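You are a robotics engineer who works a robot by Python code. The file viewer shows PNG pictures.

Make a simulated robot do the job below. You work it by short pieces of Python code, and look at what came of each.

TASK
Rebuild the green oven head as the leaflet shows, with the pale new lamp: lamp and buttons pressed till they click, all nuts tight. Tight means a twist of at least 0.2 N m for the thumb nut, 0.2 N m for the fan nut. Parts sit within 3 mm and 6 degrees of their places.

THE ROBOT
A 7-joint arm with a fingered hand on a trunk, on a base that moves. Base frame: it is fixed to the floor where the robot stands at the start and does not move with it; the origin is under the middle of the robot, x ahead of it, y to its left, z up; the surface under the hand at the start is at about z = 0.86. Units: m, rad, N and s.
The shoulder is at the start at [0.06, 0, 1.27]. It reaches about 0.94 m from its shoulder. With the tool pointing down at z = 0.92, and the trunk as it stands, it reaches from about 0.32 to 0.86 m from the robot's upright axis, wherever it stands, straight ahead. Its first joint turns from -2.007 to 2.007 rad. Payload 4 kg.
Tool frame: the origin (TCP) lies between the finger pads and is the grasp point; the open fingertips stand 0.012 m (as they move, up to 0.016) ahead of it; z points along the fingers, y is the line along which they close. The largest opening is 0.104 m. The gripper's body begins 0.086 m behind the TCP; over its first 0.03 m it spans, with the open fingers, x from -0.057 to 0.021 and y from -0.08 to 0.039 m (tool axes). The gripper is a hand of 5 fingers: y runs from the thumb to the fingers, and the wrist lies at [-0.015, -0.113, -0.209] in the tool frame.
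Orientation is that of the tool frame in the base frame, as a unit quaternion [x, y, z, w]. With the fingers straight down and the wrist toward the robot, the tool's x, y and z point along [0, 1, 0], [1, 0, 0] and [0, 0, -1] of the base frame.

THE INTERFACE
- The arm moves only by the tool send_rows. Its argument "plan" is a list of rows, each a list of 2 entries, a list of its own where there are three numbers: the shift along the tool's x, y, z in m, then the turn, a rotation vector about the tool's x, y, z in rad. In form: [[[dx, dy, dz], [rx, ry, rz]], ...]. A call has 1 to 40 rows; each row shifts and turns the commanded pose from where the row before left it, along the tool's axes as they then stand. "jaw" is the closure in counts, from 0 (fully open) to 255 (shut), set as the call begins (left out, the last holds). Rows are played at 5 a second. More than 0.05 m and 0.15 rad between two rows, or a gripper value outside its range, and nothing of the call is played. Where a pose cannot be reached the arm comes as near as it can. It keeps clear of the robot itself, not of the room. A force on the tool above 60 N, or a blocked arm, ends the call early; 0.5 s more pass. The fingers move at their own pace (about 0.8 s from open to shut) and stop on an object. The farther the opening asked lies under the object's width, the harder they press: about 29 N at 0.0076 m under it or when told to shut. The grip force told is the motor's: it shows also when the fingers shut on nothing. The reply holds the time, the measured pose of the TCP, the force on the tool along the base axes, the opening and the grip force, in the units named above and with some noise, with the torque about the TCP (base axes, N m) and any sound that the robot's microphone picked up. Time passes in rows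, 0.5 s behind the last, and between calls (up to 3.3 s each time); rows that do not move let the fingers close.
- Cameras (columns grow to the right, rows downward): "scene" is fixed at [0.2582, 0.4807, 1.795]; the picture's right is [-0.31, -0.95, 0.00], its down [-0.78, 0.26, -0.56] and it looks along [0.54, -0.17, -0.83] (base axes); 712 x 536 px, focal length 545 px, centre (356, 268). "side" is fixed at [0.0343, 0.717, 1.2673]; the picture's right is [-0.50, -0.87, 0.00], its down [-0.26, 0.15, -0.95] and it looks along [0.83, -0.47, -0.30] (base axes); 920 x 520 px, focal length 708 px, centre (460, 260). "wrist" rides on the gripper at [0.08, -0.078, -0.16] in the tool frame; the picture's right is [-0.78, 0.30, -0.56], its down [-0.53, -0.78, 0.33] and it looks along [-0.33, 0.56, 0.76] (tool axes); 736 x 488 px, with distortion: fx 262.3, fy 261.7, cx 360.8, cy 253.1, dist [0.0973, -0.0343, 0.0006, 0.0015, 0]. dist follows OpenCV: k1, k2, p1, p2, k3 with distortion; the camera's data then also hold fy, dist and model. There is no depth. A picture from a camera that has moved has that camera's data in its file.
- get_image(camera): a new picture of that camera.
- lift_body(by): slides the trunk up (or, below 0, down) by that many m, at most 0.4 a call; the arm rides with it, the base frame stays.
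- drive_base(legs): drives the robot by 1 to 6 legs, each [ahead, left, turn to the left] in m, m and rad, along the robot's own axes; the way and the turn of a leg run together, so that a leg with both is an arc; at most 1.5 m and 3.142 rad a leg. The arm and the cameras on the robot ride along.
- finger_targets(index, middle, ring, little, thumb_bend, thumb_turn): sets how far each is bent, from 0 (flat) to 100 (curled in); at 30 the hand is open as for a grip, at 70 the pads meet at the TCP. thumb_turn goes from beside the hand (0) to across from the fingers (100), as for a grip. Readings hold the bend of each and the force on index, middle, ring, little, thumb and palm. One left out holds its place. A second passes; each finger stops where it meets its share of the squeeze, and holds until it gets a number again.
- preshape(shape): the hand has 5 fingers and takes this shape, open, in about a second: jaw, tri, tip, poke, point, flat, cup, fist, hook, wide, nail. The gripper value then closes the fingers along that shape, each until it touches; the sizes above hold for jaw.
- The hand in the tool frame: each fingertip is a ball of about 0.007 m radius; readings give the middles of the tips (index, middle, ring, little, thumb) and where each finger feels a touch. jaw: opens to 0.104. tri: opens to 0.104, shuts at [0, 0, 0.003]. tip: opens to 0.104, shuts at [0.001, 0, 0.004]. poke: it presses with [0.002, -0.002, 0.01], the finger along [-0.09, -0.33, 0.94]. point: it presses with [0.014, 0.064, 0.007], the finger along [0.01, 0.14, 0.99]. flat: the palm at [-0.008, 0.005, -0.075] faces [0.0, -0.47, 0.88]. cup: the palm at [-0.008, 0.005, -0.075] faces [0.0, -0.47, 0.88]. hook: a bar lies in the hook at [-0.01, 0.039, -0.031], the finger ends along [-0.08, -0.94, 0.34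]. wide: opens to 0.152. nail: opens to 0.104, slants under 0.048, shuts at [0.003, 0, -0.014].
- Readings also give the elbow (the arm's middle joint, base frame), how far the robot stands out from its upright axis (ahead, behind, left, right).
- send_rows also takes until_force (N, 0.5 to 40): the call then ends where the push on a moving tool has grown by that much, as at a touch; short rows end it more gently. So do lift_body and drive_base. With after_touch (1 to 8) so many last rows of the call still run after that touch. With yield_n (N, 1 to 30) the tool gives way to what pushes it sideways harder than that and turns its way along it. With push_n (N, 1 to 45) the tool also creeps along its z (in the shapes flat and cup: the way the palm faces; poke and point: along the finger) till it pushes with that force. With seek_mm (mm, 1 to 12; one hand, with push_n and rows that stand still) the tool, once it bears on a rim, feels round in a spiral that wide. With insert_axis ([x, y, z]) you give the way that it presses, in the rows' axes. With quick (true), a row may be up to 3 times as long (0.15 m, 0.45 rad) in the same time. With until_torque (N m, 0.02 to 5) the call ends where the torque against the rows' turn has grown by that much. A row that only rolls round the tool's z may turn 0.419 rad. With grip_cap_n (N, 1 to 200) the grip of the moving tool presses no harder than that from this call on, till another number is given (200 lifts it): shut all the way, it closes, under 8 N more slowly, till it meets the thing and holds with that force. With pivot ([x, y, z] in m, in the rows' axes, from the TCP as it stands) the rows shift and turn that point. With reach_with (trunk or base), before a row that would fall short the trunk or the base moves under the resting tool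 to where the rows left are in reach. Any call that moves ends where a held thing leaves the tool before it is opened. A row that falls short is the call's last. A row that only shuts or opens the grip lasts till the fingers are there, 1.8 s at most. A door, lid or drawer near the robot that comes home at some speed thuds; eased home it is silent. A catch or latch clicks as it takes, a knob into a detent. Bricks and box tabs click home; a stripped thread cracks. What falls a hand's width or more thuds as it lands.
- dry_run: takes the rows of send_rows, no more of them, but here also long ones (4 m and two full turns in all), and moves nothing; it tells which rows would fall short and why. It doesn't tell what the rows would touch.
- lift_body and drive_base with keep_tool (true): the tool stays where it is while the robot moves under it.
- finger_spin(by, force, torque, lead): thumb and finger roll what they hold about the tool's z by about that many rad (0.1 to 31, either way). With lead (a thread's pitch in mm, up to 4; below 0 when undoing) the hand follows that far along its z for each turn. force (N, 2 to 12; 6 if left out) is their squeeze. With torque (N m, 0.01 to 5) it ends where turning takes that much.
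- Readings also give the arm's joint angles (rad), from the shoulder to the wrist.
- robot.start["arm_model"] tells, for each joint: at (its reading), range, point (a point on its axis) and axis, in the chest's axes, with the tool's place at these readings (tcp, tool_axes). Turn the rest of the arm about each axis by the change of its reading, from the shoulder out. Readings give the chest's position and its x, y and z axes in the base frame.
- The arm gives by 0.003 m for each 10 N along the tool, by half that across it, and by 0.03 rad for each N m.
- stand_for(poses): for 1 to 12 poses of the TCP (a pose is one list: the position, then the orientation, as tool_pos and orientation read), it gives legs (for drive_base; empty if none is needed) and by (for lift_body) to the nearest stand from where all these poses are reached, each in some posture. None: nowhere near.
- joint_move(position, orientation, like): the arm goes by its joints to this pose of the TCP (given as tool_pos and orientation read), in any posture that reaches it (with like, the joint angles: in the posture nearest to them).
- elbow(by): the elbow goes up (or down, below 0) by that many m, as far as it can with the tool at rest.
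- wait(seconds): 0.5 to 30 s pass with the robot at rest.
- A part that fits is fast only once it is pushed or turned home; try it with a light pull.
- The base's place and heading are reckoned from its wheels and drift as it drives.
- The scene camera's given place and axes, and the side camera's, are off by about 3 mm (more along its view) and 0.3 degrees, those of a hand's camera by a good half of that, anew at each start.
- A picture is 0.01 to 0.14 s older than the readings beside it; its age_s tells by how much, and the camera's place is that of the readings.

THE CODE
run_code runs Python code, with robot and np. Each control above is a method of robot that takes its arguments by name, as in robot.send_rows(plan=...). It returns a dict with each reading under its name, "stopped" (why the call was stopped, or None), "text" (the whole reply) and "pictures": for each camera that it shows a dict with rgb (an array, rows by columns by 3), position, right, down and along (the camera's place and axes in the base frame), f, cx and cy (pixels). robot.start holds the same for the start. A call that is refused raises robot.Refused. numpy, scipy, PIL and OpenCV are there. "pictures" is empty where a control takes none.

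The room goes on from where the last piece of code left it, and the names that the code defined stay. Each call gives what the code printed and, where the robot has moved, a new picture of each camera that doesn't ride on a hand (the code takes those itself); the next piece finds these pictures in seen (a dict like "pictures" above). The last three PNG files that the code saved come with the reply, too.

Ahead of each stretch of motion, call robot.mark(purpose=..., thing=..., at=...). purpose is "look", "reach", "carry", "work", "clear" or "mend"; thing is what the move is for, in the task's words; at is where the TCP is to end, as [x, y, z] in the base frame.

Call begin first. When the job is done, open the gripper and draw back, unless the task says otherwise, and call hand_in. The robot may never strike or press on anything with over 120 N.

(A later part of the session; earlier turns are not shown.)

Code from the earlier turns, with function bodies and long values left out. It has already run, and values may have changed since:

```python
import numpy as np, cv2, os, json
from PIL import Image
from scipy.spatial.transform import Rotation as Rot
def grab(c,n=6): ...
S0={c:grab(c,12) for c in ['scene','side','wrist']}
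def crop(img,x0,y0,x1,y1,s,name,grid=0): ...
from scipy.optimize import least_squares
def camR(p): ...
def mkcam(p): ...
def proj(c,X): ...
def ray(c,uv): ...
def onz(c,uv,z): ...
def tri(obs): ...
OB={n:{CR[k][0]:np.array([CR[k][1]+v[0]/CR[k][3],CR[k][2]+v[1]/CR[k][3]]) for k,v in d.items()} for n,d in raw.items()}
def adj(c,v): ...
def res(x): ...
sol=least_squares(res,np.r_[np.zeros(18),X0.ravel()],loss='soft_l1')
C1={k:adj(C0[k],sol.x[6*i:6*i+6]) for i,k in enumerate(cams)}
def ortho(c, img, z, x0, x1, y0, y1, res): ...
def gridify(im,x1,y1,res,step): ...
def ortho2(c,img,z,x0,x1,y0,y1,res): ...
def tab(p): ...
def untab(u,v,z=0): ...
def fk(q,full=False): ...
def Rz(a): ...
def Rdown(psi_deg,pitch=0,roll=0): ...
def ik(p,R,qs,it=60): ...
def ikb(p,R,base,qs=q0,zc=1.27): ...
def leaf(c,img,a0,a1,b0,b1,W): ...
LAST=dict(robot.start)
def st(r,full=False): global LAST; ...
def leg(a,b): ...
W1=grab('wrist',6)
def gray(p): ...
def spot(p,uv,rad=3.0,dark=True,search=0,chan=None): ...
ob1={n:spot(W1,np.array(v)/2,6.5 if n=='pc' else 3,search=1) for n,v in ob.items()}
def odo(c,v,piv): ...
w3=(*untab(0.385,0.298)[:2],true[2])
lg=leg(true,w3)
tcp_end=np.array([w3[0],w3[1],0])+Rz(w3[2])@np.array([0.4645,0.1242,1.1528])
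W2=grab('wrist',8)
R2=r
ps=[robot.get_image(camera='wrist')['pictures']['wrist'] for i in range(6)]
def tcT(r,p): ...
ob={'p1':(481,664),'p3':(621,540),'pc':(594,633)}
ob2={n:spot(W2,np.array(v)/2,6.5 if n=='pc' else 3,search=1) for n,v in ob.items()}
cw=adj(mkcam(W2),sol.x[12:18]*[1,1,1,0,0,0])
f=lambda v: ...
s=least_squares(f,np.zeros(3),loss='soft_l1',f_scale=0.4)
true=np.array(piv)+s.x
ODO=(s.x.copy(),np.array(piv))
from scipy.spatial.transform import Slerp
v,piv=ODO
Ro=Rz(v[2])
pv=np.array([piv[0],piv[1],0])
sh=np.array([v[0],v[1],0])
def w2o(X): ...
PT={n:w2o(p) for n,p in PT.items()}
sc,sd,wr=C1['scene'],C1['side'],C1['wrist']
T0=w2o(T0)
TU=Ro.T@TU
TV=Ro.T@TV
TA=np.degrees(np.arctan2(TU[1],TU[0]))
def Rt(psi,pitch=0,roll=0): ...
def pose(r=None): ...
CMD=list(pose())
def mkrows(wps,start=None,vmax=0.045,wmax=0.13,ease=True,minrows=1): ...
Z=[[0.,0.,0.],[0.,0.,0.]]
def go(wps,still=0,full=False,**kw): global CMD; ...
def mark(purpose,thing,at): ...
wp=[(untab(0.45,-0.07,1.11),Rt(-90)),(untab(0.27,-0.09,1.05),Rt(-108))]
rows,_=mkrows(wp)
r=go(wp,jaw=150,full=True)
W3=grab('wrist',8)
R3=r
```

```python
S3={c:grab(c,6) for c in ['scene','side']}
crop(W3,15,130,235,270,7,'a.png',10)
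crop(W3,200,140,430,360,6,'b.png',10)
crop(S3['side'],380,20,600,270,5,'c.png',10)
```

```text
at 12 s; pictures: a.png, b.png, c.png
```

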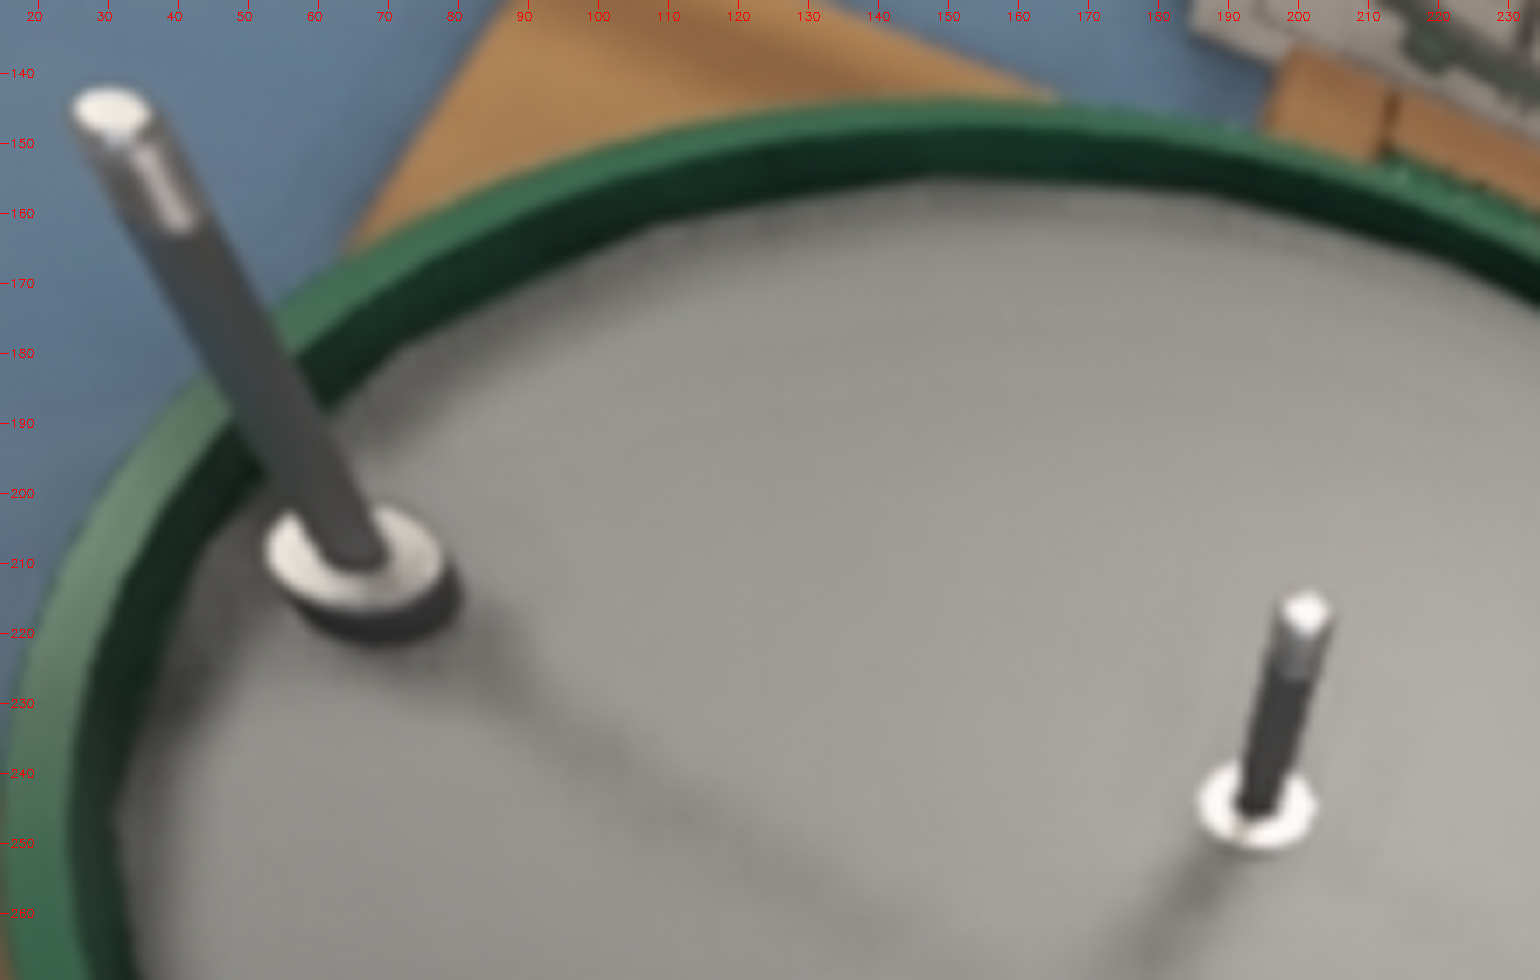

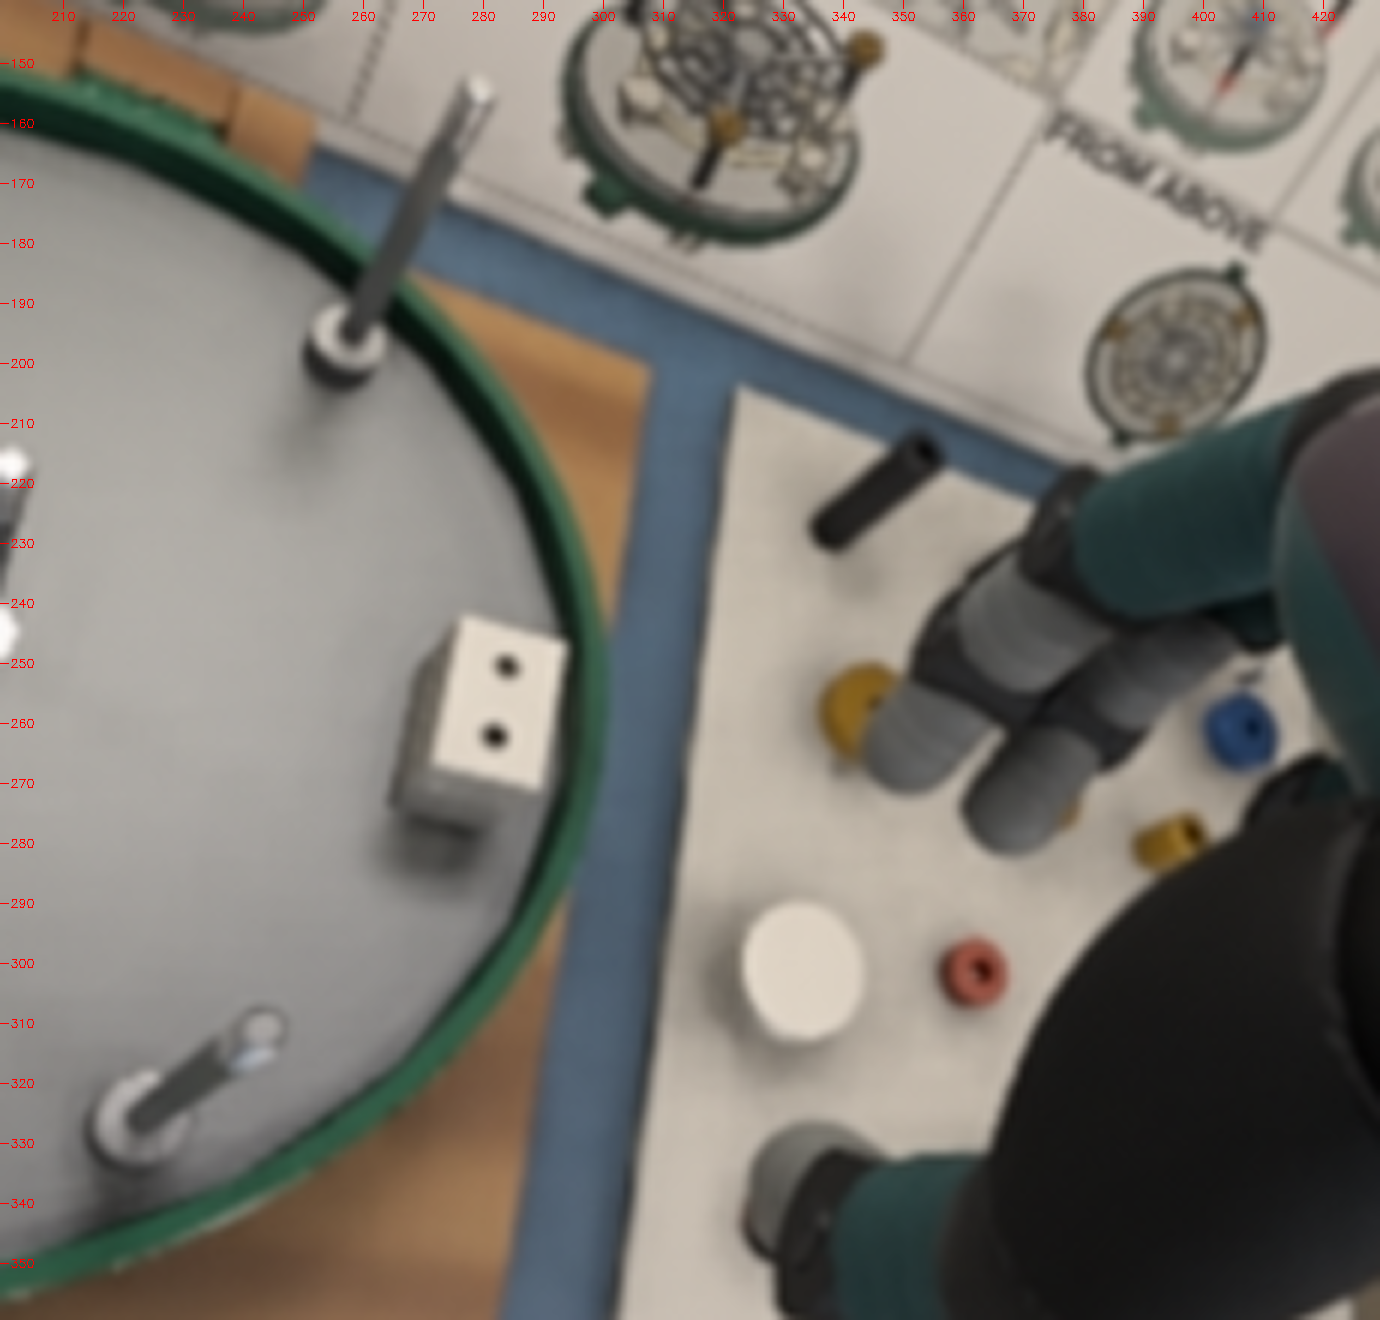

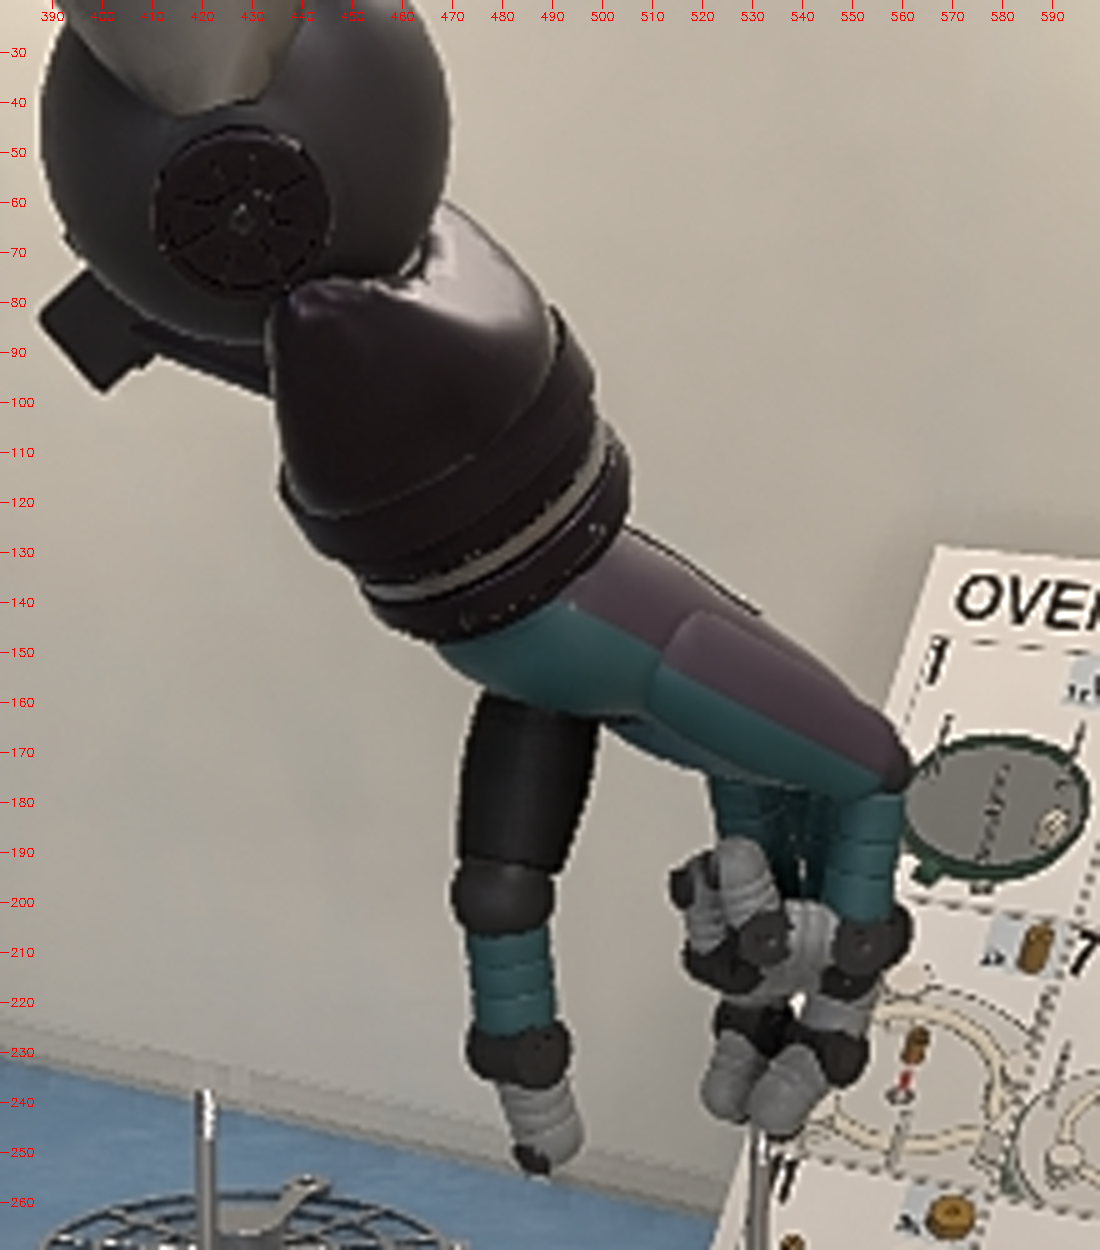

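```python
VIEWS={}  # name -> dict(cam, kind, obs{n:(uv,sigma)})
def addview(name,p,kind,obs): VIEWS[name]=dict(cam=mkcam(p),kind=kind,obs=obs,pic=p)
holes=['red1','red2','red3','nut1','nut2','nut3','blue','sleeve','h1','h2','p1','p2','p3']
def sg(n): return 0.25 if n in holes or n.startswith('btn') or n.startswith('tube') or n=='pc' else (0.9 if n[0]=='c' or n.startswith(('tray','pad')) or n in('b1','b2','b3','sA','sB','sC','shaft') else 0.45)
for c,kind in [('scene','fix'),('side','fix'),('wrist','w0')]:
    o={}
    for n in OB:
        if c in OB[n]:
            uv=OB[n][c].copy()
            if n in('sA','sB','sC','shaft'): uv=uv+{'scene':[0,1.0],'side':[0,0.5],'wrist':[-0.3,0.9]}[c]
            o[n]=(uv,sg(n))
    addview(c if kind=='fix' else 'W0',S0[c],kind,o)
addview('W1',W1,'w1',{n:(uv,sg(n)) for n,uv in ob1.items() if n!='b1'})
addview('W2',W2,'w',{n:(uv,sg(n)) for n,uv in ob2.items() if n not in('sA','pad1','shaft','pad3')})
def cp(x0,y0,s): return lambda X,Y: np.array([x0+X/s,y0+Y/s])
a=cp(15,130,7); b=cp(200,140,6)
o={'sA':(a(112,110),.3),'cA':(a(355,555),.4),'shaft':(a(1305,611),.3),'cS':(a(1257,804),.4),'sB':(b(478,91),.35),'cB':(b(349,338),.4),'sC':(b(262,1029),.3),'cC':(b(139,1118),.5),
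 'h1':(spot(W3,b(494,736)),.2),'h2':(spot(W3,b(507,666)),.2),'btn1':(b(803,971),.25),'red2':(b(982,970),.3),'blue':(b(1251,727),.35),'sleeve':(b(1192,831),.35),'tube1':(b(924,450),.35),'tray4':(b(737,382),.9),'b3':(b(651,368),.9),'tray1':(np.array([601,768])/2,.9),'g3':(np.array([125,99])/2,.5)}
addview('W3',W3,'w',o)
BA=dict(g=np.zeros(3+3+6+3),v={})
PIV=np.array([0.634,0.6925])
def viewcam(V,g,dv):
    c=V['cam']; k=V['kind']
    if k=='fix': c=adj(c,dv)
    else:
        c=dict(c); c['t']=c['t']+c['R']@g[9:12]; c['R']=c['R']@Rot.from_rotvec(g[6:9]).as_matrix(); c=adj(c,dv)
        c['cx']=c['cx']+g[12]; c['cy']=c['cy']+g[13]; c['fx']=c['fx']*(1+g[14]); c['fy']=c['fy']*(1+g[14])
    if k in('fix','w0'): c=odo(c,g[0:3],PIV)
    if k=='w1': c=odo(c,g[3:6],PIV)
    return c
def bundle(show=True):
    global sc,sd
    vn=list(VIEWS); pn=sorted({n for V in VIEWS.values() for n in V['obs']}); pi={n:i for i,n in enumerate(pn)}
    D=[(np.array([pi[n] for n in VIEWS[v]['obs']],int),np.array([o[0] for o in VIEWS[v]['obs'].values()]),np.array([o[1] for o in VIEWS[v]['obs'].values()])) for v in vn]
    ng=15; nv=6*len(vn); Xi=np.array([PT[n] for n in pn])
    x0=np.r_[BA['g'],np.concatenate([BA['v'].get(v,np.zeros(6)) for v in vn]),Xi.ravel()]
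    gs=np.r_[[.02]*3,[.02]*3,[.003]*3,[.002]*3,.5,.5,.002]
    vs=np.concatenate([np.r_[[.005]*3,[.003]*3] if VIEWS[v]['kind']=='fix' else np.r_[[.0012]*3,[.0004]*3] for v in vn])
    def f(x):
        X=x[ng+nv:].reshape(-1,3); r=[]
        for i,v in enumerate(vn):
            c=viewcam(VIEWS[v],x[:ng],x[ng+6*i:ng+6*i+6]); idx,uv,s=D[i]
            e=(proj(c,X[idx])-uv)/s[:,None]; n=np.linalg.norm(e,axis=1,keepdims=True); r.append((e/np.sqrt(np.sqrt(1+(n/2)**2))).ravel())
        return np.concatenate(r+[x[:ng]/gs,x[ng:ng+nv]/vs,((X-Xi)/0.05).ravel()])
    s=least_squares(f,x0,x_scale='jac',max_nfev=15); x=s.x
    BA['g']=x[:ng]
    for i,v in enumerate(vn): BA['v'][v]=x[ng+6*i:ng+6*i+6]; VIEWS[v]['c']=viewcam(VIEWS[v],BA['g'],BA['v'][v])
    for n in pn: PT[n]=x[ng+nv:].reshape(-1,3)[pi[n]]
    sc,sd=VIEWS['scene']['c'],VIEWS['side']['c']
    if show:
        print('g',BA['g'])
        for v in vn:
            e={n:proj(VIEWS[v]['c'],PT[n])-o[0] for n,o in VIEWS[v]['obs'].items()}
            print(v,BA['v'][v],'rms %.2f'%np.sqrt(np.mean([q@q for q in e.values()])),{n:np.round(q,1).tolist() for n,q in e.items() if np.linalg.norm(q)>2.5*VIEWS[v]['obs'][n][1]})
def wcam(p): return viewcam(dict(cam=mkcam(p),kind='w'),BA['g'],np.zeros(6))
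bundle()
for n in ['sA','sB','sC','shaft','cA','cB','cC','cS','h1','h2','red1','red2','red3','tray1','tray4','btn1','bfan']: print(n,tab(PT[n]))
```

```text
g [ 0.0047 -0.0016  0.0056 -0.0018 -0.0019  0.0028 -0.0006  0.0014 -0.0008  0.0008  0.0011 -0.0003 -0.326  -0.0786  0.0002]
scene [-0.003   0.0021 -0.0005  0.0003 -0.0012 -0.0012] rms 0.37 {}
side [ 0.0042 -0.0023 -0.003  -0.0016  0.0018  0.0004] rms 0.28 {'gtop': [-1.2, -0.3]}
W0 [ 0.0001  0.0003  0.0002  0.     -0.      0.0001] rms 0.37 {}
W1 [ 0.0003  0.0001  0.0002 -0.     -0.      0.0001] rms 0.19 {}
W2 [-0.0001  0.0003 -0.0001 -0.     -0.0001 -0.    ] rms 0.20 {}
W3 [-0.0004 -0.0004 -0.0004  0.      0.0001 -0.0002] rms 0.21 {}
sA [ 0.4646 -0.1572  1.0028]
sB [ 0.3315 -0.2321  1.0037]
sC [ 0.3317 -0.0797  1.0037]
shaft [ 0.3757 -0.1564  0.9776]
cA [ 0.4639 -0.1562  0.9235]
cB [ 0.3314 -0.2322  0.9231]
cC [ 0.3319 -0.08    0.9209]
cS [ 0.3757 -0.1569  0.9122]
h1 [ 0.2945 -0.1487  0.9427]
h2 [ 0.2946 -0.1629  0.9425]
red1 [ 0.1913 -0.0807  0.8766]
red2 [ 0.1421 -0.1459  0.8769]
red3 [ 0.033  -0.1021  0.8771]
tray1 [ 0.2245 -0.0311  0.8667]
tray4 [ 0.2247 -0.3017  0.8663]
btn1 [ 0.199  -0.1334  0.8876]
bfan [ 0.5658 -0.0757  0.8777]
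at 12 s; pictures: none, as the robot has not moved
```

```python
def J(w): return int(round(255*(1-w/0.1045)))
def tcp_for(P,R,off): return np.asarray(P)-R@np.asarray(off)
Rg=Rt(-128)
g=tcp_for([*PT['red1'][:2],0.8788],Rg,[-0.0007,0.001,0])
wp=[(untab(0.20,-0.082,0.99),Rg),(g+[0,0,0.025],Rg)]
print(robot.dry_run(plan=mkrows(wp)[0])['text'])
mark('reach','red spacer',g)
r=go(wp,jaw=J(0.028),grip_cap_n=12,vmax=0.04,still=1)
print(r['fingertips'])
W4=grab('wrist',6); R4=r
def circ(c,r,n=48,R=None):
    a=np.linspace(0,2*np.pi,n+1); d=np.stack([np.cos(a),np.sin(a),0*a],-1)*r
    return np.asarray(c)+(d if R is None else d@R.T)
def view(p,c,center,half,s,lines=(),pts=(),name=None,gamma=1.0):
    uv=proj(c,center) if len(center)==3 else np.array(center)
    hx,hy=(half,half) if np.isscalar(half) else half
    x0,y0=int(uv[0]-hx),int(uv[1]-hy)
    src=p['f32'] if 'f32' in p else p['rgb'].astype(np.float32)
    M=np.array([[s,0,-x0*s+(s-1)/2],[0,s,-y0*s+(s-1)/2]],float)
    im=cv2.warpAffine(src,M,(int(2*hx*s),int(2*hy*s)),flags=cv2.INTER_CUBIC)
    im=np.ascontiguousarray((255*(np.clip(im,0,255)/255)**gamma).astype(np.uint8))
    cols=[(0,255,0),(255,0,255),(0,255,255),(255,255,0)]
    for i,L in enumerate(lines):
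        q=(proj(c,L)-[x0,y0])*s-0.5; cv2.polylines(im,[np.int32(q*16)],False,cols[i%4],1,cv2.LINE_AA,4)
    for P in pts:
        q=((proj(c,P) if len(P)==3 else np.array(P))-[x0,y0])*s-0.5; cv2.drawMarker(im,(int(round(q[0])),int(round(q[1]))),(0,255,0),0,9,1)
    cv2.putText(im,'%d,%d x%g'%(x0,y0,s),(3,12),0,0.45,(255,0,0),1)
    if name: Image.fromarray(im).save(name)
    return im
def cyl(top,r,h,R=None):
    ax=np.array([0,0,1.]) if R is None else R[:,2]
    return [circ(top,r,R=R),circ(np.asarray(top)-h*ax,r,R=R)]
def save(ims,name):
    h=max(i.shape[0] for i in ims); Image.fromarray(np.hstack([np.pad(i,((0,h-i.shape[0]),(0,4),(0,0))) for i in ims])).save(name)
c=wcam(W4); p,R=pose()
view(W4,c,PT['red1'],(110,90),6,cyl(PT['red1'],0.0085,0.010),[PT[n] for n in['red1','btn1','btn2','red2','h1','h2','nut1']]+[p+R@np.array(t) for t in r['fingertips']],'a.png')
save([view(S0['side'],sd,PT[n],14,16,cyl(PT[n],0.0085,0.010)+[circ(PT[n],0.0035)]) for n in ['red1','red2','red3']],'b.png')
```

```text
every row is in reach
fingertips at the last pose, as now bent (base frame): [[0.599, 0.239, 0.9], [0.582, 0.243, 0.9], [0.577, 0.282, 0.959], [0.566, 0.286, 0.965], [0.607, 0.296, 0.901]]
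t=14.5 tab [ 0.1927 -0.0784  0.9048] F [0.2, 0.6, 0.5] T [0.03, -0.02, 0.03] w 0.0274 0.1 stop: None
   rows 6 err mm [-0.5  2.   1. ] rot [ 0.002 -0.002  0.005] q [1.613, 1.094, 0.487, 2.197, -2.831, 0.766, 2.484]
[[0.0088, 0.0214, 0.0039], [-0.0091, 0.0205, 0.0045], [-0.0252, -0.0066, -0.0554], [-0.0364, -0.0078, -0.0619], [0.0005, -0.0216, 0.0035]]
at 15 s; pictures: scene, side, a.png, b.png
```

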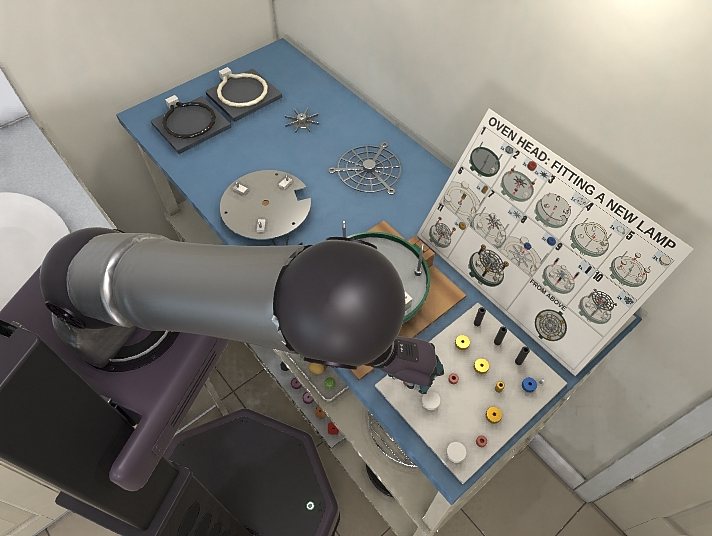

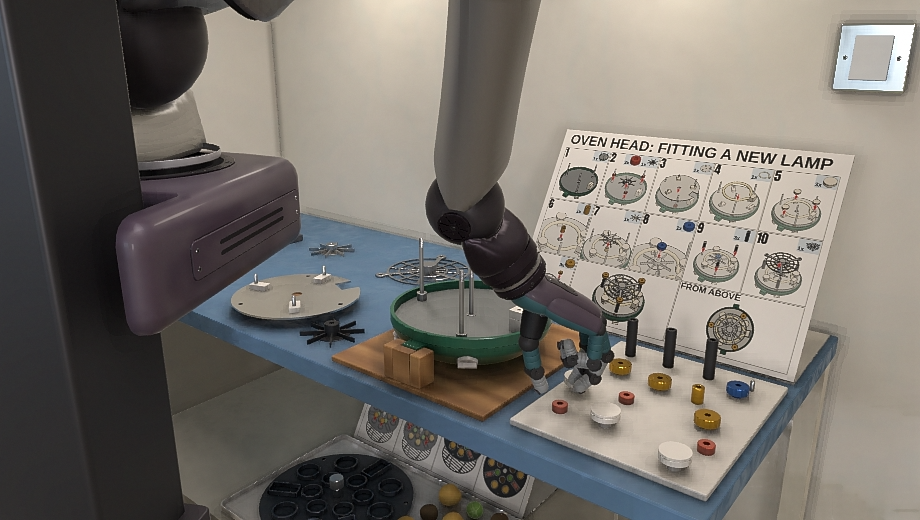

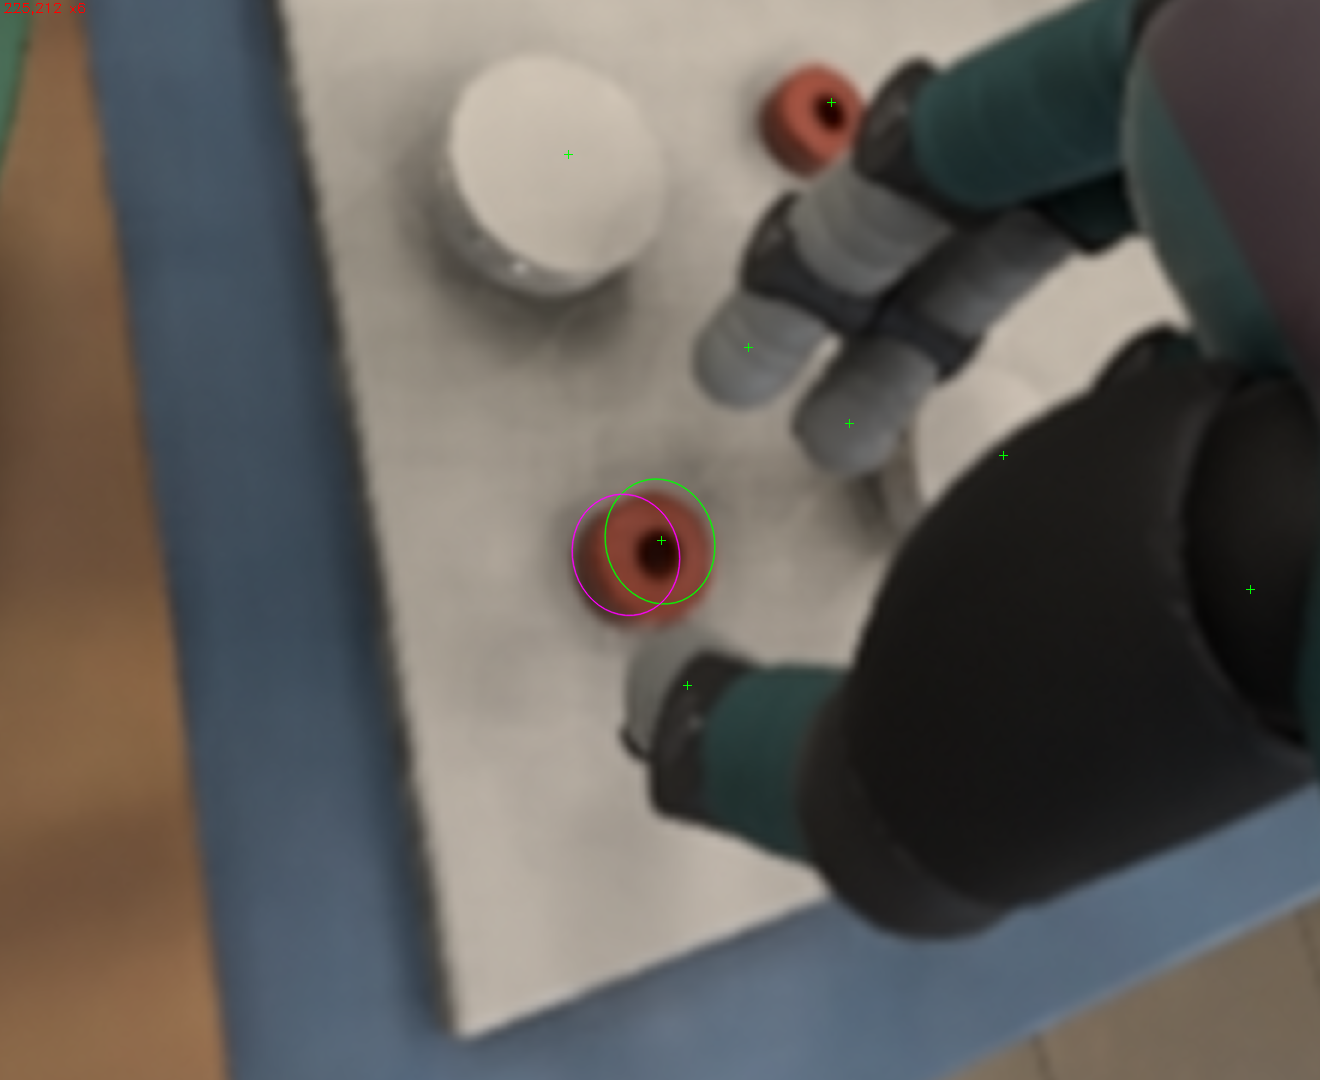

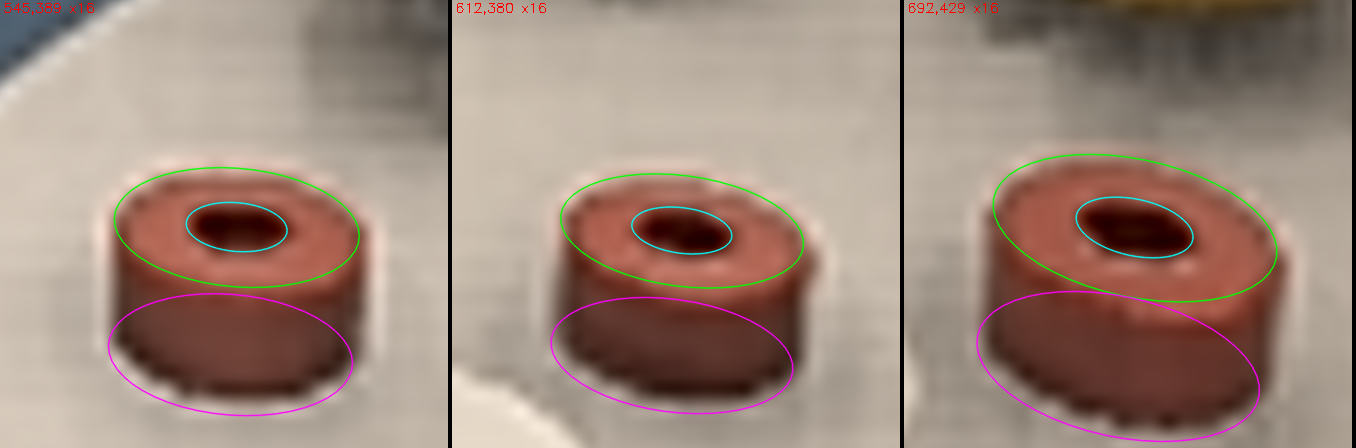

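```python
TT=[tcT(r_,p_) for r_,p_ in [(robot.start,S0['wrist']),(R2,W2),(R3,W3),(R4,W4)]]
for R_,t_ in TT: print(t_,Rot.from_matrix(TT[0][0].T@R_).as_rotvec())
RTC=Rot.from_matrix([x[0] for x in TT]).mean().as_matrix(); TTC=np.mean([x[1] for x in TT],0)
a=cp(226,212,6)
crop(W4,0,0,736,488,2,'a.png')
ims=[]
for Wx,Rx in [(W2,R2),(W3,R3),(W4,R4)]:
    c=mkcam(Wx); Rtl=c['R']@RTC.T; ptl=c['t']-Rtl@TTC
    tips=[ptl+Rtl@np.array(Rx['fingertips'][i]) for i in (0,1,4)]
    def ball(c,P,r=0.007):
        d=P-c['t']; d/=np.linalg.norm(d); e=np.cross(d,[0,0,1.]); e/=np.linalg.norm(e); return circ(P,r,R=np.array([e,np.cross(d,e),d]).T)
    ims.append(view(Wx,c,(tips[0]+tips[2])/2,(45,95),5,[ball(c,t) for t in tips]))
save(ims,'b.png')
```

```text
[ 0.0805 -0.0785 -0.1609] [0. 0. 0.]
[ 0.0804 -0.078  -0.1615] [-0.0006  0.0004 -0.001 ]
[ 0.0805 -0.078  -0.1607] [-0.0008  0.0029  0.0015]
[ 0.0791 -0.0787 -0.161 ] [-0.0018 -0.001  -0.0003]
at 15 s; pictures: a.png, b.png
```

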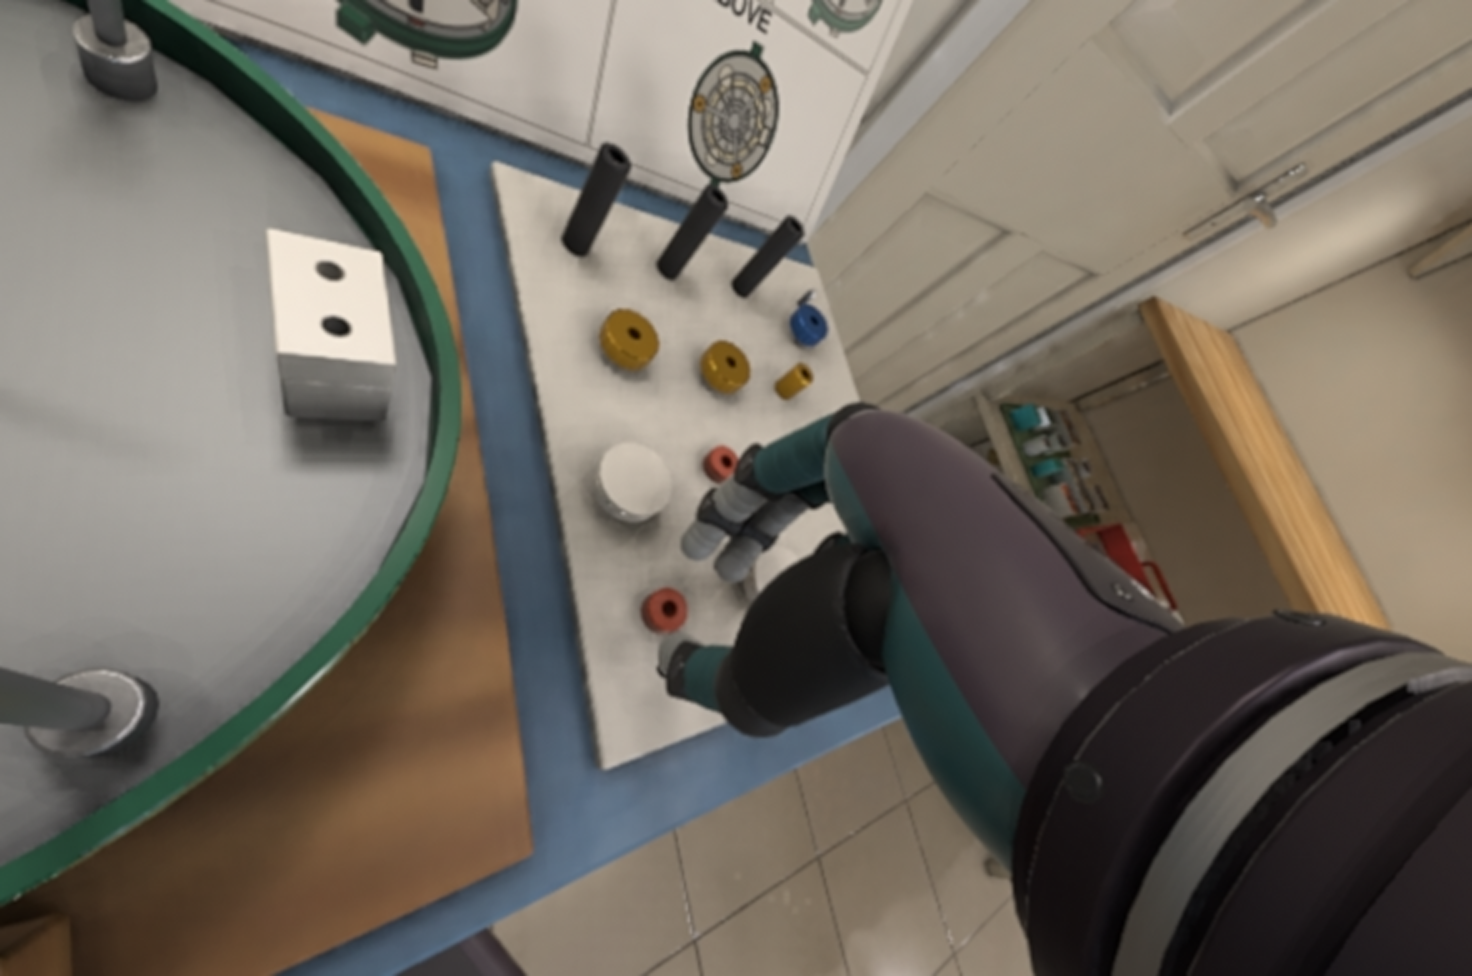

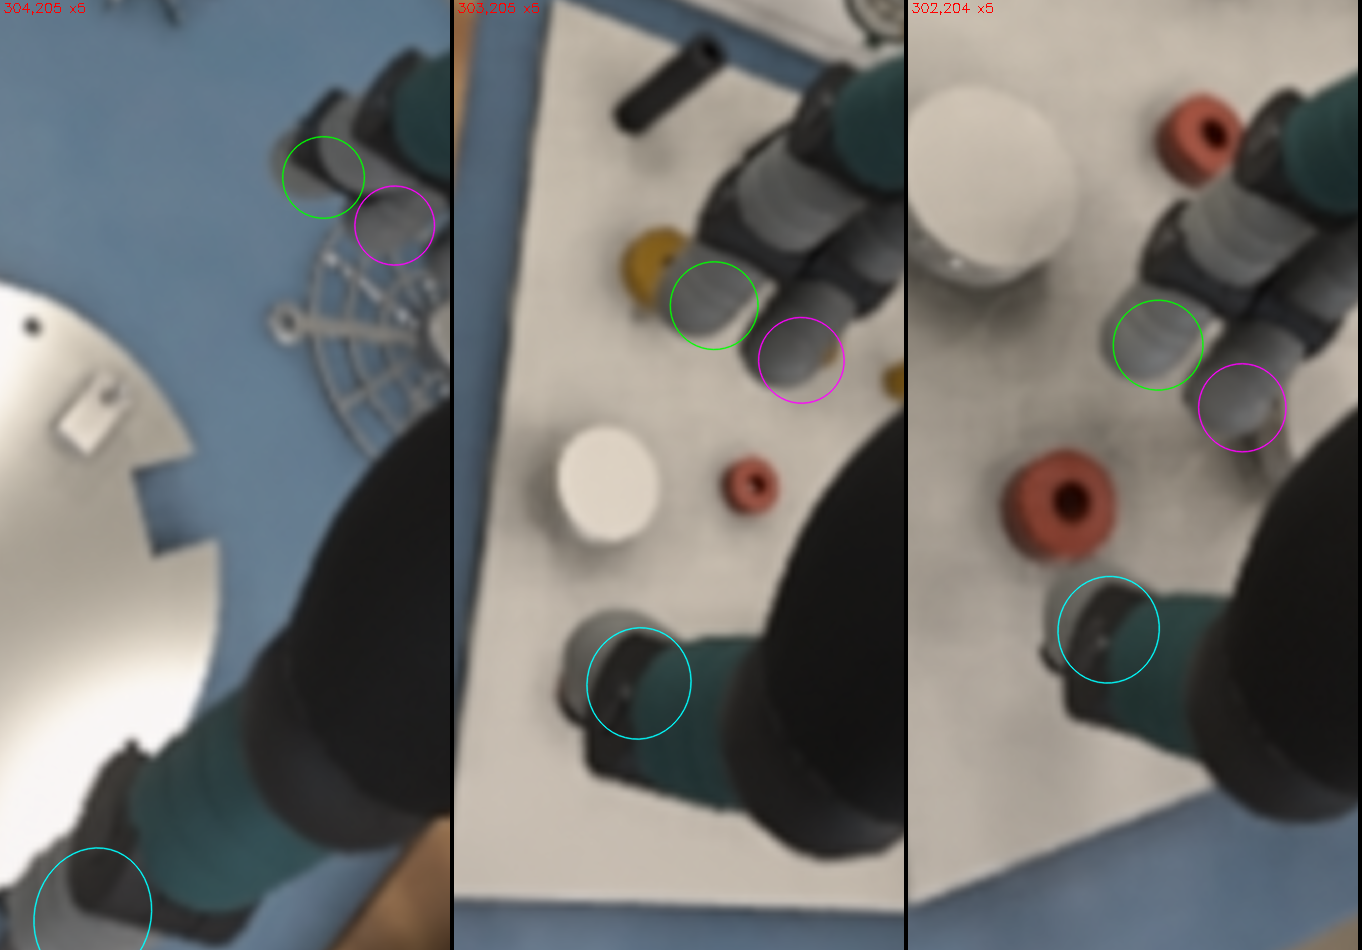

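```python
HR={'h1':.002,'h2':.002,'sleeve':.003,'blue':.0025,'nut1':.0025,'nut2':.0025,'nut3':.0025,'red1':.0033,'red2':.0033,'red3':.0033,'p1':.0035,'p2':.0035,'p3':.0035}
def spot3(p,c,P,r,dark=True,search=0.002,k=1.7,chan=None):
    # centre of a level disc of radius r at P: work in a top view on its plane
    res=0.0002; n=int((r*k+search+0.002)/res); xs=np.arange(-n,n+1)*res
    G=np.stack(np.meshgrid(xs,xs,indexing='xy'),-1); G3=np.concatenate([G,np.zeros(G.shape[:2]+(1,))],-1)+P
    uv=proj(c,G3)-0.5; src=p['f32'] if 'f32' in p else p['rgb'].astype(np.float32)
    if uv.min()<1 or uv[...,0].max()>src.shape[1]-2 or uv[...,1].max()>src.shape[0]-2: return None,0
    g=cv2.remap(src@np.array(chan or [.45,.45,.1],np.float32),uv[...,0].astype(np.float32),uv[...,1].astype(np.float32),cv2.INTER_CUBIC)
    if not dark: g=-g
    m=int(r*k/res); yy,xx=np.mgrid[-m:m+1,-m:m+1]; rr=np.hypot(xx,yy)*res
    ki=np.clip((r-rr)/0.0006+.5,0,1); ko=np.clip((rr-r)/0.0006+.5,0,1)*np.clip((r*k-rr)/0.0006,0,1)
    K=(ko/ko.sum()-ki/ki.sum()).astype(np.float32); S=cv2.filter2D(g,-1,K); S0_=S.copy(); S[np.hypot(G[...,0],G[...,1])>search]=-1e9
    j,i=np.unravel_index(np.argmax(S),S.shape); S=S0_
    dx=0.5*(S[j,i-1]-S[j,i+1])/(S[j,i-1]-2*S[j,i]+S[j,i+1]-1e-9); dy=0.5*(S[j-1,i]-S[j+1,i])/(S[j-1,i]-2*S[j,i]+S[j+1,i]-1e-9)
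    Q=P+np.array([xs[i]+np.clip(dx,-1,1)*res,xs[j]+np.clip(dy,-1,1)*res,0])
    return proj(c,Q),float(S[j,i])
c=wcam(W4); o={}
for n in ['h1','h2','red1','nut1','nut2','blue','sleeve']:
    uv,s=spot3(W4,c,PT[n],HR[n],search=0.004); print(n,uv-proj(c,PT[n]),s); o[n]=(uv,0.25)
o['btn1']=(spot3(W4,c,PT['btn1'],0.015,False,0.004,1.15)[0],0.5); print(o['btn1'][0]-proj(c,PT['btn1']))
o['tray1']=(a(458,1042),.8); o['red2']=(a(829,110),.4); o['tube1']=(np.array([616,155])/2,.5); o['tray4']=(np.array([492,160])/2,.9); o['b2']=(np.array([533,854])/2,.9)
addview('W4',W4,'w',o)
import inspect
def bundle(show=True):
    global sc,sd
    vn=list(VIEWS); pn=sorted({n for V in VIEWS.values() for n in V['obs']}); pi={n:i for i,n in enumerate(pn)}
    D=[(np.array([pi[n] for n in VIEWS[v]['obs']],int),np.array([o[0] for o in VIEWS[v]['obs'].values()]),np.array([o[1] for o in VIEWS[v]['obs'].values()])) for v in vn]
    ng=15; nv=6*len(vn); Xi=np.array([PT[n] for n in pn])
    x0=np.r_[BA['g'],np.concatenate([BA['v'].get(v,np.zeros(6)) for v in vn]),Xi.ravel()]
    gs=np.r_[[.02]*3,[.02]*3,[.003]*3,[.002]*3,.5,.5,.002]
    vs=np.concatenate([np.r_[[.005]*3,[.003]*3] if VIEWS[v]['kind']=='fix' else np.r_[[.002]*3,[.0007]*3] for v in vn])
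    cn=dict(mkcam(W4),R=RTC,t=TTC); tip0=np.array([[0.0085,0.025,0.004],[-0.0093,0.025,0.004],[0,-0.025,0.003]]); tipuv=proj(cn,tip0)+np.array([[-2.2,-1.2],[-2.6,-2.0],[-3.3,-2.0]])
    def f(x):
        X=x[ng+nv:].reshape(-1,3); r=[]
        for i,v in enumerate(vn):
            c=viewcam(VIEWS[v],x[:ng],x[ng+6*i:ng+6*i+6]); idx,uv,s=D[i]
            e=(proj(c,X[idx])-uv)/s[:,None]; n=np.linalg.norm(e,axis=1,keepdims=True); r.append((e/np.sqrt(np.sqrt(1+(n/2)**2))).ravel())
        r.append((proj(viewcam(dict(cam=cn,kind='w'),x[:ng],np.zeros(6)),tip0)-tipuv).ravel()/1.2)
        return np.concatenate(r+[x[:ng]/gs,x[ng:ng+nv]/vs,((X-Xi)/0.05).ravel()])
    s=least_squares(f,x0,x_scale='jac',max_nfev=15); x=s.x
    BA['g']=x[:ng]
    for i,v in enumerate(vn): BA['v'][v]=x[ng+6*i:ng+6*i+6]; VIEWS[v]['c']=viewcam(VIEWS[v],BA['g'],BA['v'][v])
    for n in pn: PT[n]=x[ng+nv:].reshape(-1,3)[pi[n]]
    sc,sd=VIEWS['scene']['c'],VIEWS['side']['c']
    if show:
        print('g',BA['g'])
        for v in vn:
            e={n:proj(VIEWS[v]['c'],PT[n])-o[0] for n,o in VIEWS[v]['obs'].items()}
            print(v,BA['v'][v],'rms %.2f'%np.sqrt(np.mean([q@q for q in e.values()])),{n:np.round(q,1).tolist() for n,q in e.items() if np.linalg.norm(q)>2.5*VIEWS[v]['obs'][n][1]})
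bundle()
def toolcam(): return viewcam(dict(cam=dict(mkcam(W4),R=RTC,t=TTC),kind='w'),BA['g'],np.zeros(6))
def cam2tool(c):
    k=toolcam(); R=c['R']@k['R'].T; return c['t']-R@k['t'],R
for n in ['sA','sB','sC','shaft','cA','cB','cC','cS','h1','h2','red1','red2','red3','tray1','tray4','btn1','bfan']: print(n,tab(PT[n]))
p,R=cam2tool(VIEWS['W4']['c']); print(tab(p),tab(pose()[0]),tab(CMD[0]),'part in tool',R.T@(PT['red1']-p),Rot.from_matrix(R@CMD[1].T).as_rotvec())
```

```text
h1 [-2.8243  2.0208] 115.64623260498047
h2 [-2.5019  1.8738] 101.52342224121094
red1 [-0.424   2.2609] 49.55491256713867
nut1 [-0.2803  1.4118] 41.44084548950195
nut2 [-0.2522  1.499 ] 32.99498748779297
blue [-0.4436  1.2557] 16.65728187561035
sleeve [0.2351 1.9977] 39.3921012878418
[-2.2832  3.7052]
g [ 0.0057  0.      0.0046 -0.0018 -0.0015  0.0022 -0.0007  0.0015  0.0002  0.0014  0.0009 -0.0008 -0.3496 -0.0492 -0.0006]
scene [-0.0025  0.0023  0.0003  0.0003 -0.0015 -0.0012] rms 0.38 {}
side [ 0.0046 -0.0018 -0.0019 -0.0008  0.0012  0.0012] rms 0.30 {'gtop': [-1.2, -0.3]}
W0 [0.     0.0002 0.0001 0.     0.     0.0001] rms 0.38 {}
W1 [ 0.0007 -0.0003  0.0006 -0.     -0.      0.0003] rms 0.20 {}
W2 [-0.0003  0.0006  0.     -0.0001 -0.0001 -0.    ] rms 0.22 {}
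W3 [-0.0015 -0.0009 -0.0005  0.0002  0.0007 -0.0002] rms 0.20 {}
W4 [ 0.001   0.0006 -0.0001 -0.     -0.0006 -0.0002] rms 0.70 {'btn1': [1.4, -1.6]}
sA [ 0.4644 -0.156   1.0046]
sB [ 0.3318 -0.2307  1.0051]
sC [ 0.3323 -0.0787  1.0053]
shaft [ 0.376  -0.1552  0.9793]
cA [ 0.4639 -0.1551  0.9255]
cB [ 0.3318 -0.2308  0.9248]
cC [ 0.3325 -0.079   0.9227]
cS [ 0.3761 -0.1557  0.914 ]
h1 [ 0.2952 -0.1474  0.9444]
h2 [ 0.2952 -0.1616  0.9441]
red1 [ 0.1922 -0.0795  0.8782]
red2 [ 0.143  -0.1444  0.8785]
red3 [ 0.0342 -0.1004  0.8786]
tray1 [ 0.2256 -0.0298  0.8684]
tray4 [ 0.2256 -0.3005  0.8676]
btn1 [ 0.2    -0.1321  0.889 ]
bfan [ 0.566  -0.075   0.8797]
[ 0.192  -0.078   0.9045] [ 0.1927 -0.0784  0.9048] [ 0.1924 -0.0804  0.9038] part in tool [0.001  0.0011 0.0263] [ 0.0022 -0.0029  0.0056]
at 15 s; pictures: none, as the robot has not moved
```

```python
d=R@np.array([0.0015,0.0001,0]); d[2]=0
p0=CMD[0]+d
r=go([([p0[0],p0[1],0.8825],None,0.005),([p0[0],p0[1],0.8755],None,0.0008)],ease=False,until_force=2.0,full=True)
```

```text
time: 17.4
tool_pos: [0.6009, 0.2681, 0.8792]
orientation: [0.991, -0.137, 0.001, -0.002]
ft_force: [0.0, -0.1, 3.1]
wrist_torque: [0.03, -0.02, -0.02]
grip_width: 0.0275
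finger_force: 0.1
shape: tri
bend: [59.0, 59.0, 95.0, 96.0, 60.0, 100.0]
finger forces: [0.4, 0.1, 0.1, 0.0, 1.3, 0.0]
fingertips: [[0.0088, 0.0214, 0.0039], [-0.0091, 0.0205, 0.0045], [-0.0252, -0.0066, -0.0554], [-0.0364, -0.0078, -0.0619], [0.0005, -0.0216, 0.0035]]
touch: [[0.0127, 0.0221, 0.0114], -, -, -, [0.0029, -0.0252, 0.0126]]
joint angles: [1.606, 1.178, 0.473, 2.15, -2.862, 0.798, 2.482]
elbow: [0.4634, 0.4146, 1.4056]
joints allow a turn about the tool's z of: [1.571, 0.0]
trunk travel left (down, up): [-0.85, 0.14]
robot x, y, heading: [0.6341, 0.6925, -0.696]
stands out: [0.282, 0.276, 0.276, 0.409]
chest position: [0.6315, 0.6907, 1.2711]
chest axes: [[0.7705, -0.6374, -0.0002], [0.6374, 0.7705, 0.0009], [-0.0004, -0.0008, 1.0]]
stopped in row 12: the force on the tool changed by as much as was asked; the commanded pose now lies on the row's line, as far along as the tool got
   rows 14 err mm [-0.7 -0.6  3.7] rot [ 0.004 -0.003  0.005] q [1.606, 1.178, 0.473, 2.15, -2.862, 0.798, 2.482]
   CMD reset; time: 17.4
tool_pos: [0.6009, 0.2681, 0.8792]
orientation: [0.991, -0.137, 0.001, -0.002]
ft_force: [0.0, -0.1, 3.1]
wrist_torque: [0.03, -0.02, -0.02]
grip_width: 0.0275
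finger_force: 0.1
shape: tri
bend: [59.0, 59.0, 95.0, 96.0, 60.0, 100.0]
finger forces: [0.4, 0.1, 0.1, 0.0, 1.3, 0.0]
fingertips: [[0.0088, 0.0214, 0.0039], [-0.0091, 0.0205, 0.0045], [-0.0252, -0.0066, -0.0554], [-0.0364, -0.00
at 17 s; pictures: scene, side
```

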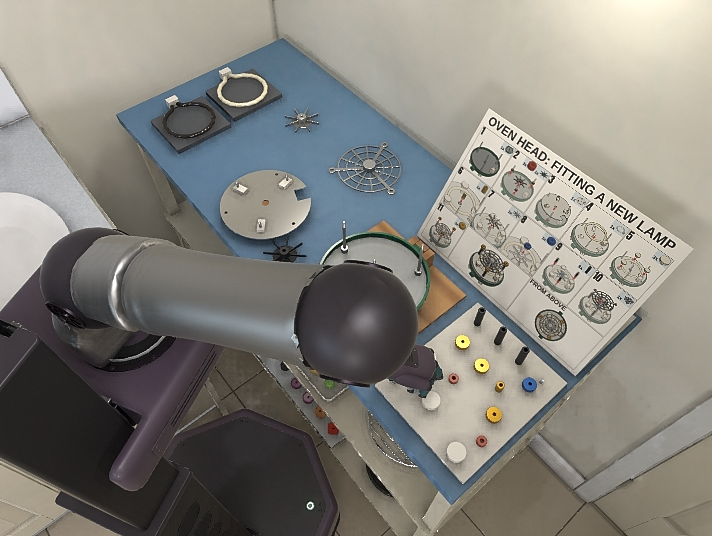

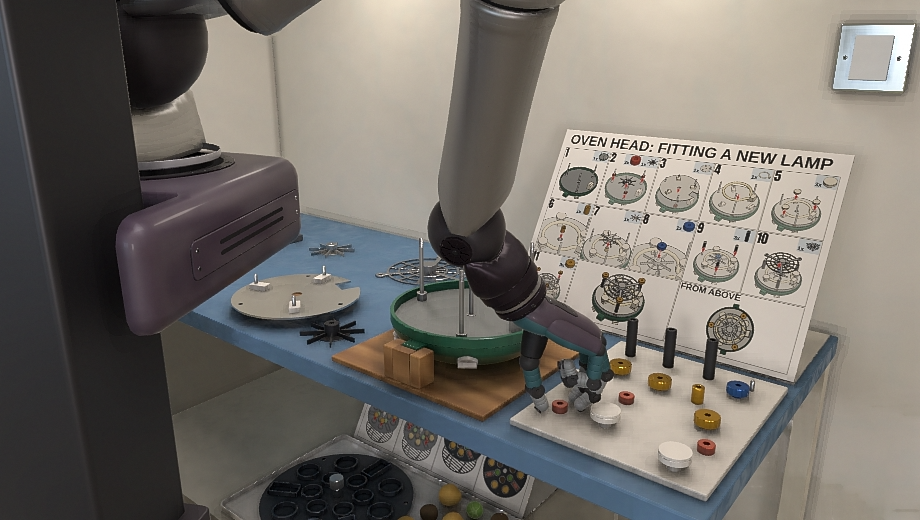

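```python
def hand(r): print('   tips',np.round(np.array(r['fingertips'])[[0,1,4]]*1e3,1).tolist(),'ff',r['finger forces'],'touch',r.get('touch'), [ (k,v) for k,v in r.items() if k not in KNOWN])
KNOWN=set(R4.keys())|{'touch'}
r=st(robot.send_rows(plan=[Z],jaw=255,grip_cap_n=12)); hand(r)
W5=grab('wrist',6); D5=grab('side',4)
c=wcam(W5); p,R=pose()
save([view(W5,c,PT['red1'],(45,50),9,cyl(PT['red1'],0.009,0.009)),view(D5,sd,PT['red1'],(40,45),10,cyl(PT['red1'],0.009,0.009))],'a.png')
```

```text
t=18.2 tab [ 0.1916 -0.0813  0.8791] F [1.1, 1.3, 3.5] T [0.06, -0.06, 0.01] w 0.0107 0.0 stop: None
   tips [[9.0, 11.1, 3.7], [-9.2, 13.0, 3.4], [0.1, -15.5, 3.8]] ff [0.3, 0.7, 0.0, 0.0, 4.2, 0.1] touch [None, [-0.0073, 0.0061, 0.0035], None, None, [0.002, -0.0167, 0.0113]] [('mean force', [0.09, 0.55, 2.25])]
at 18 s; pictures: scene, side, a.png
```

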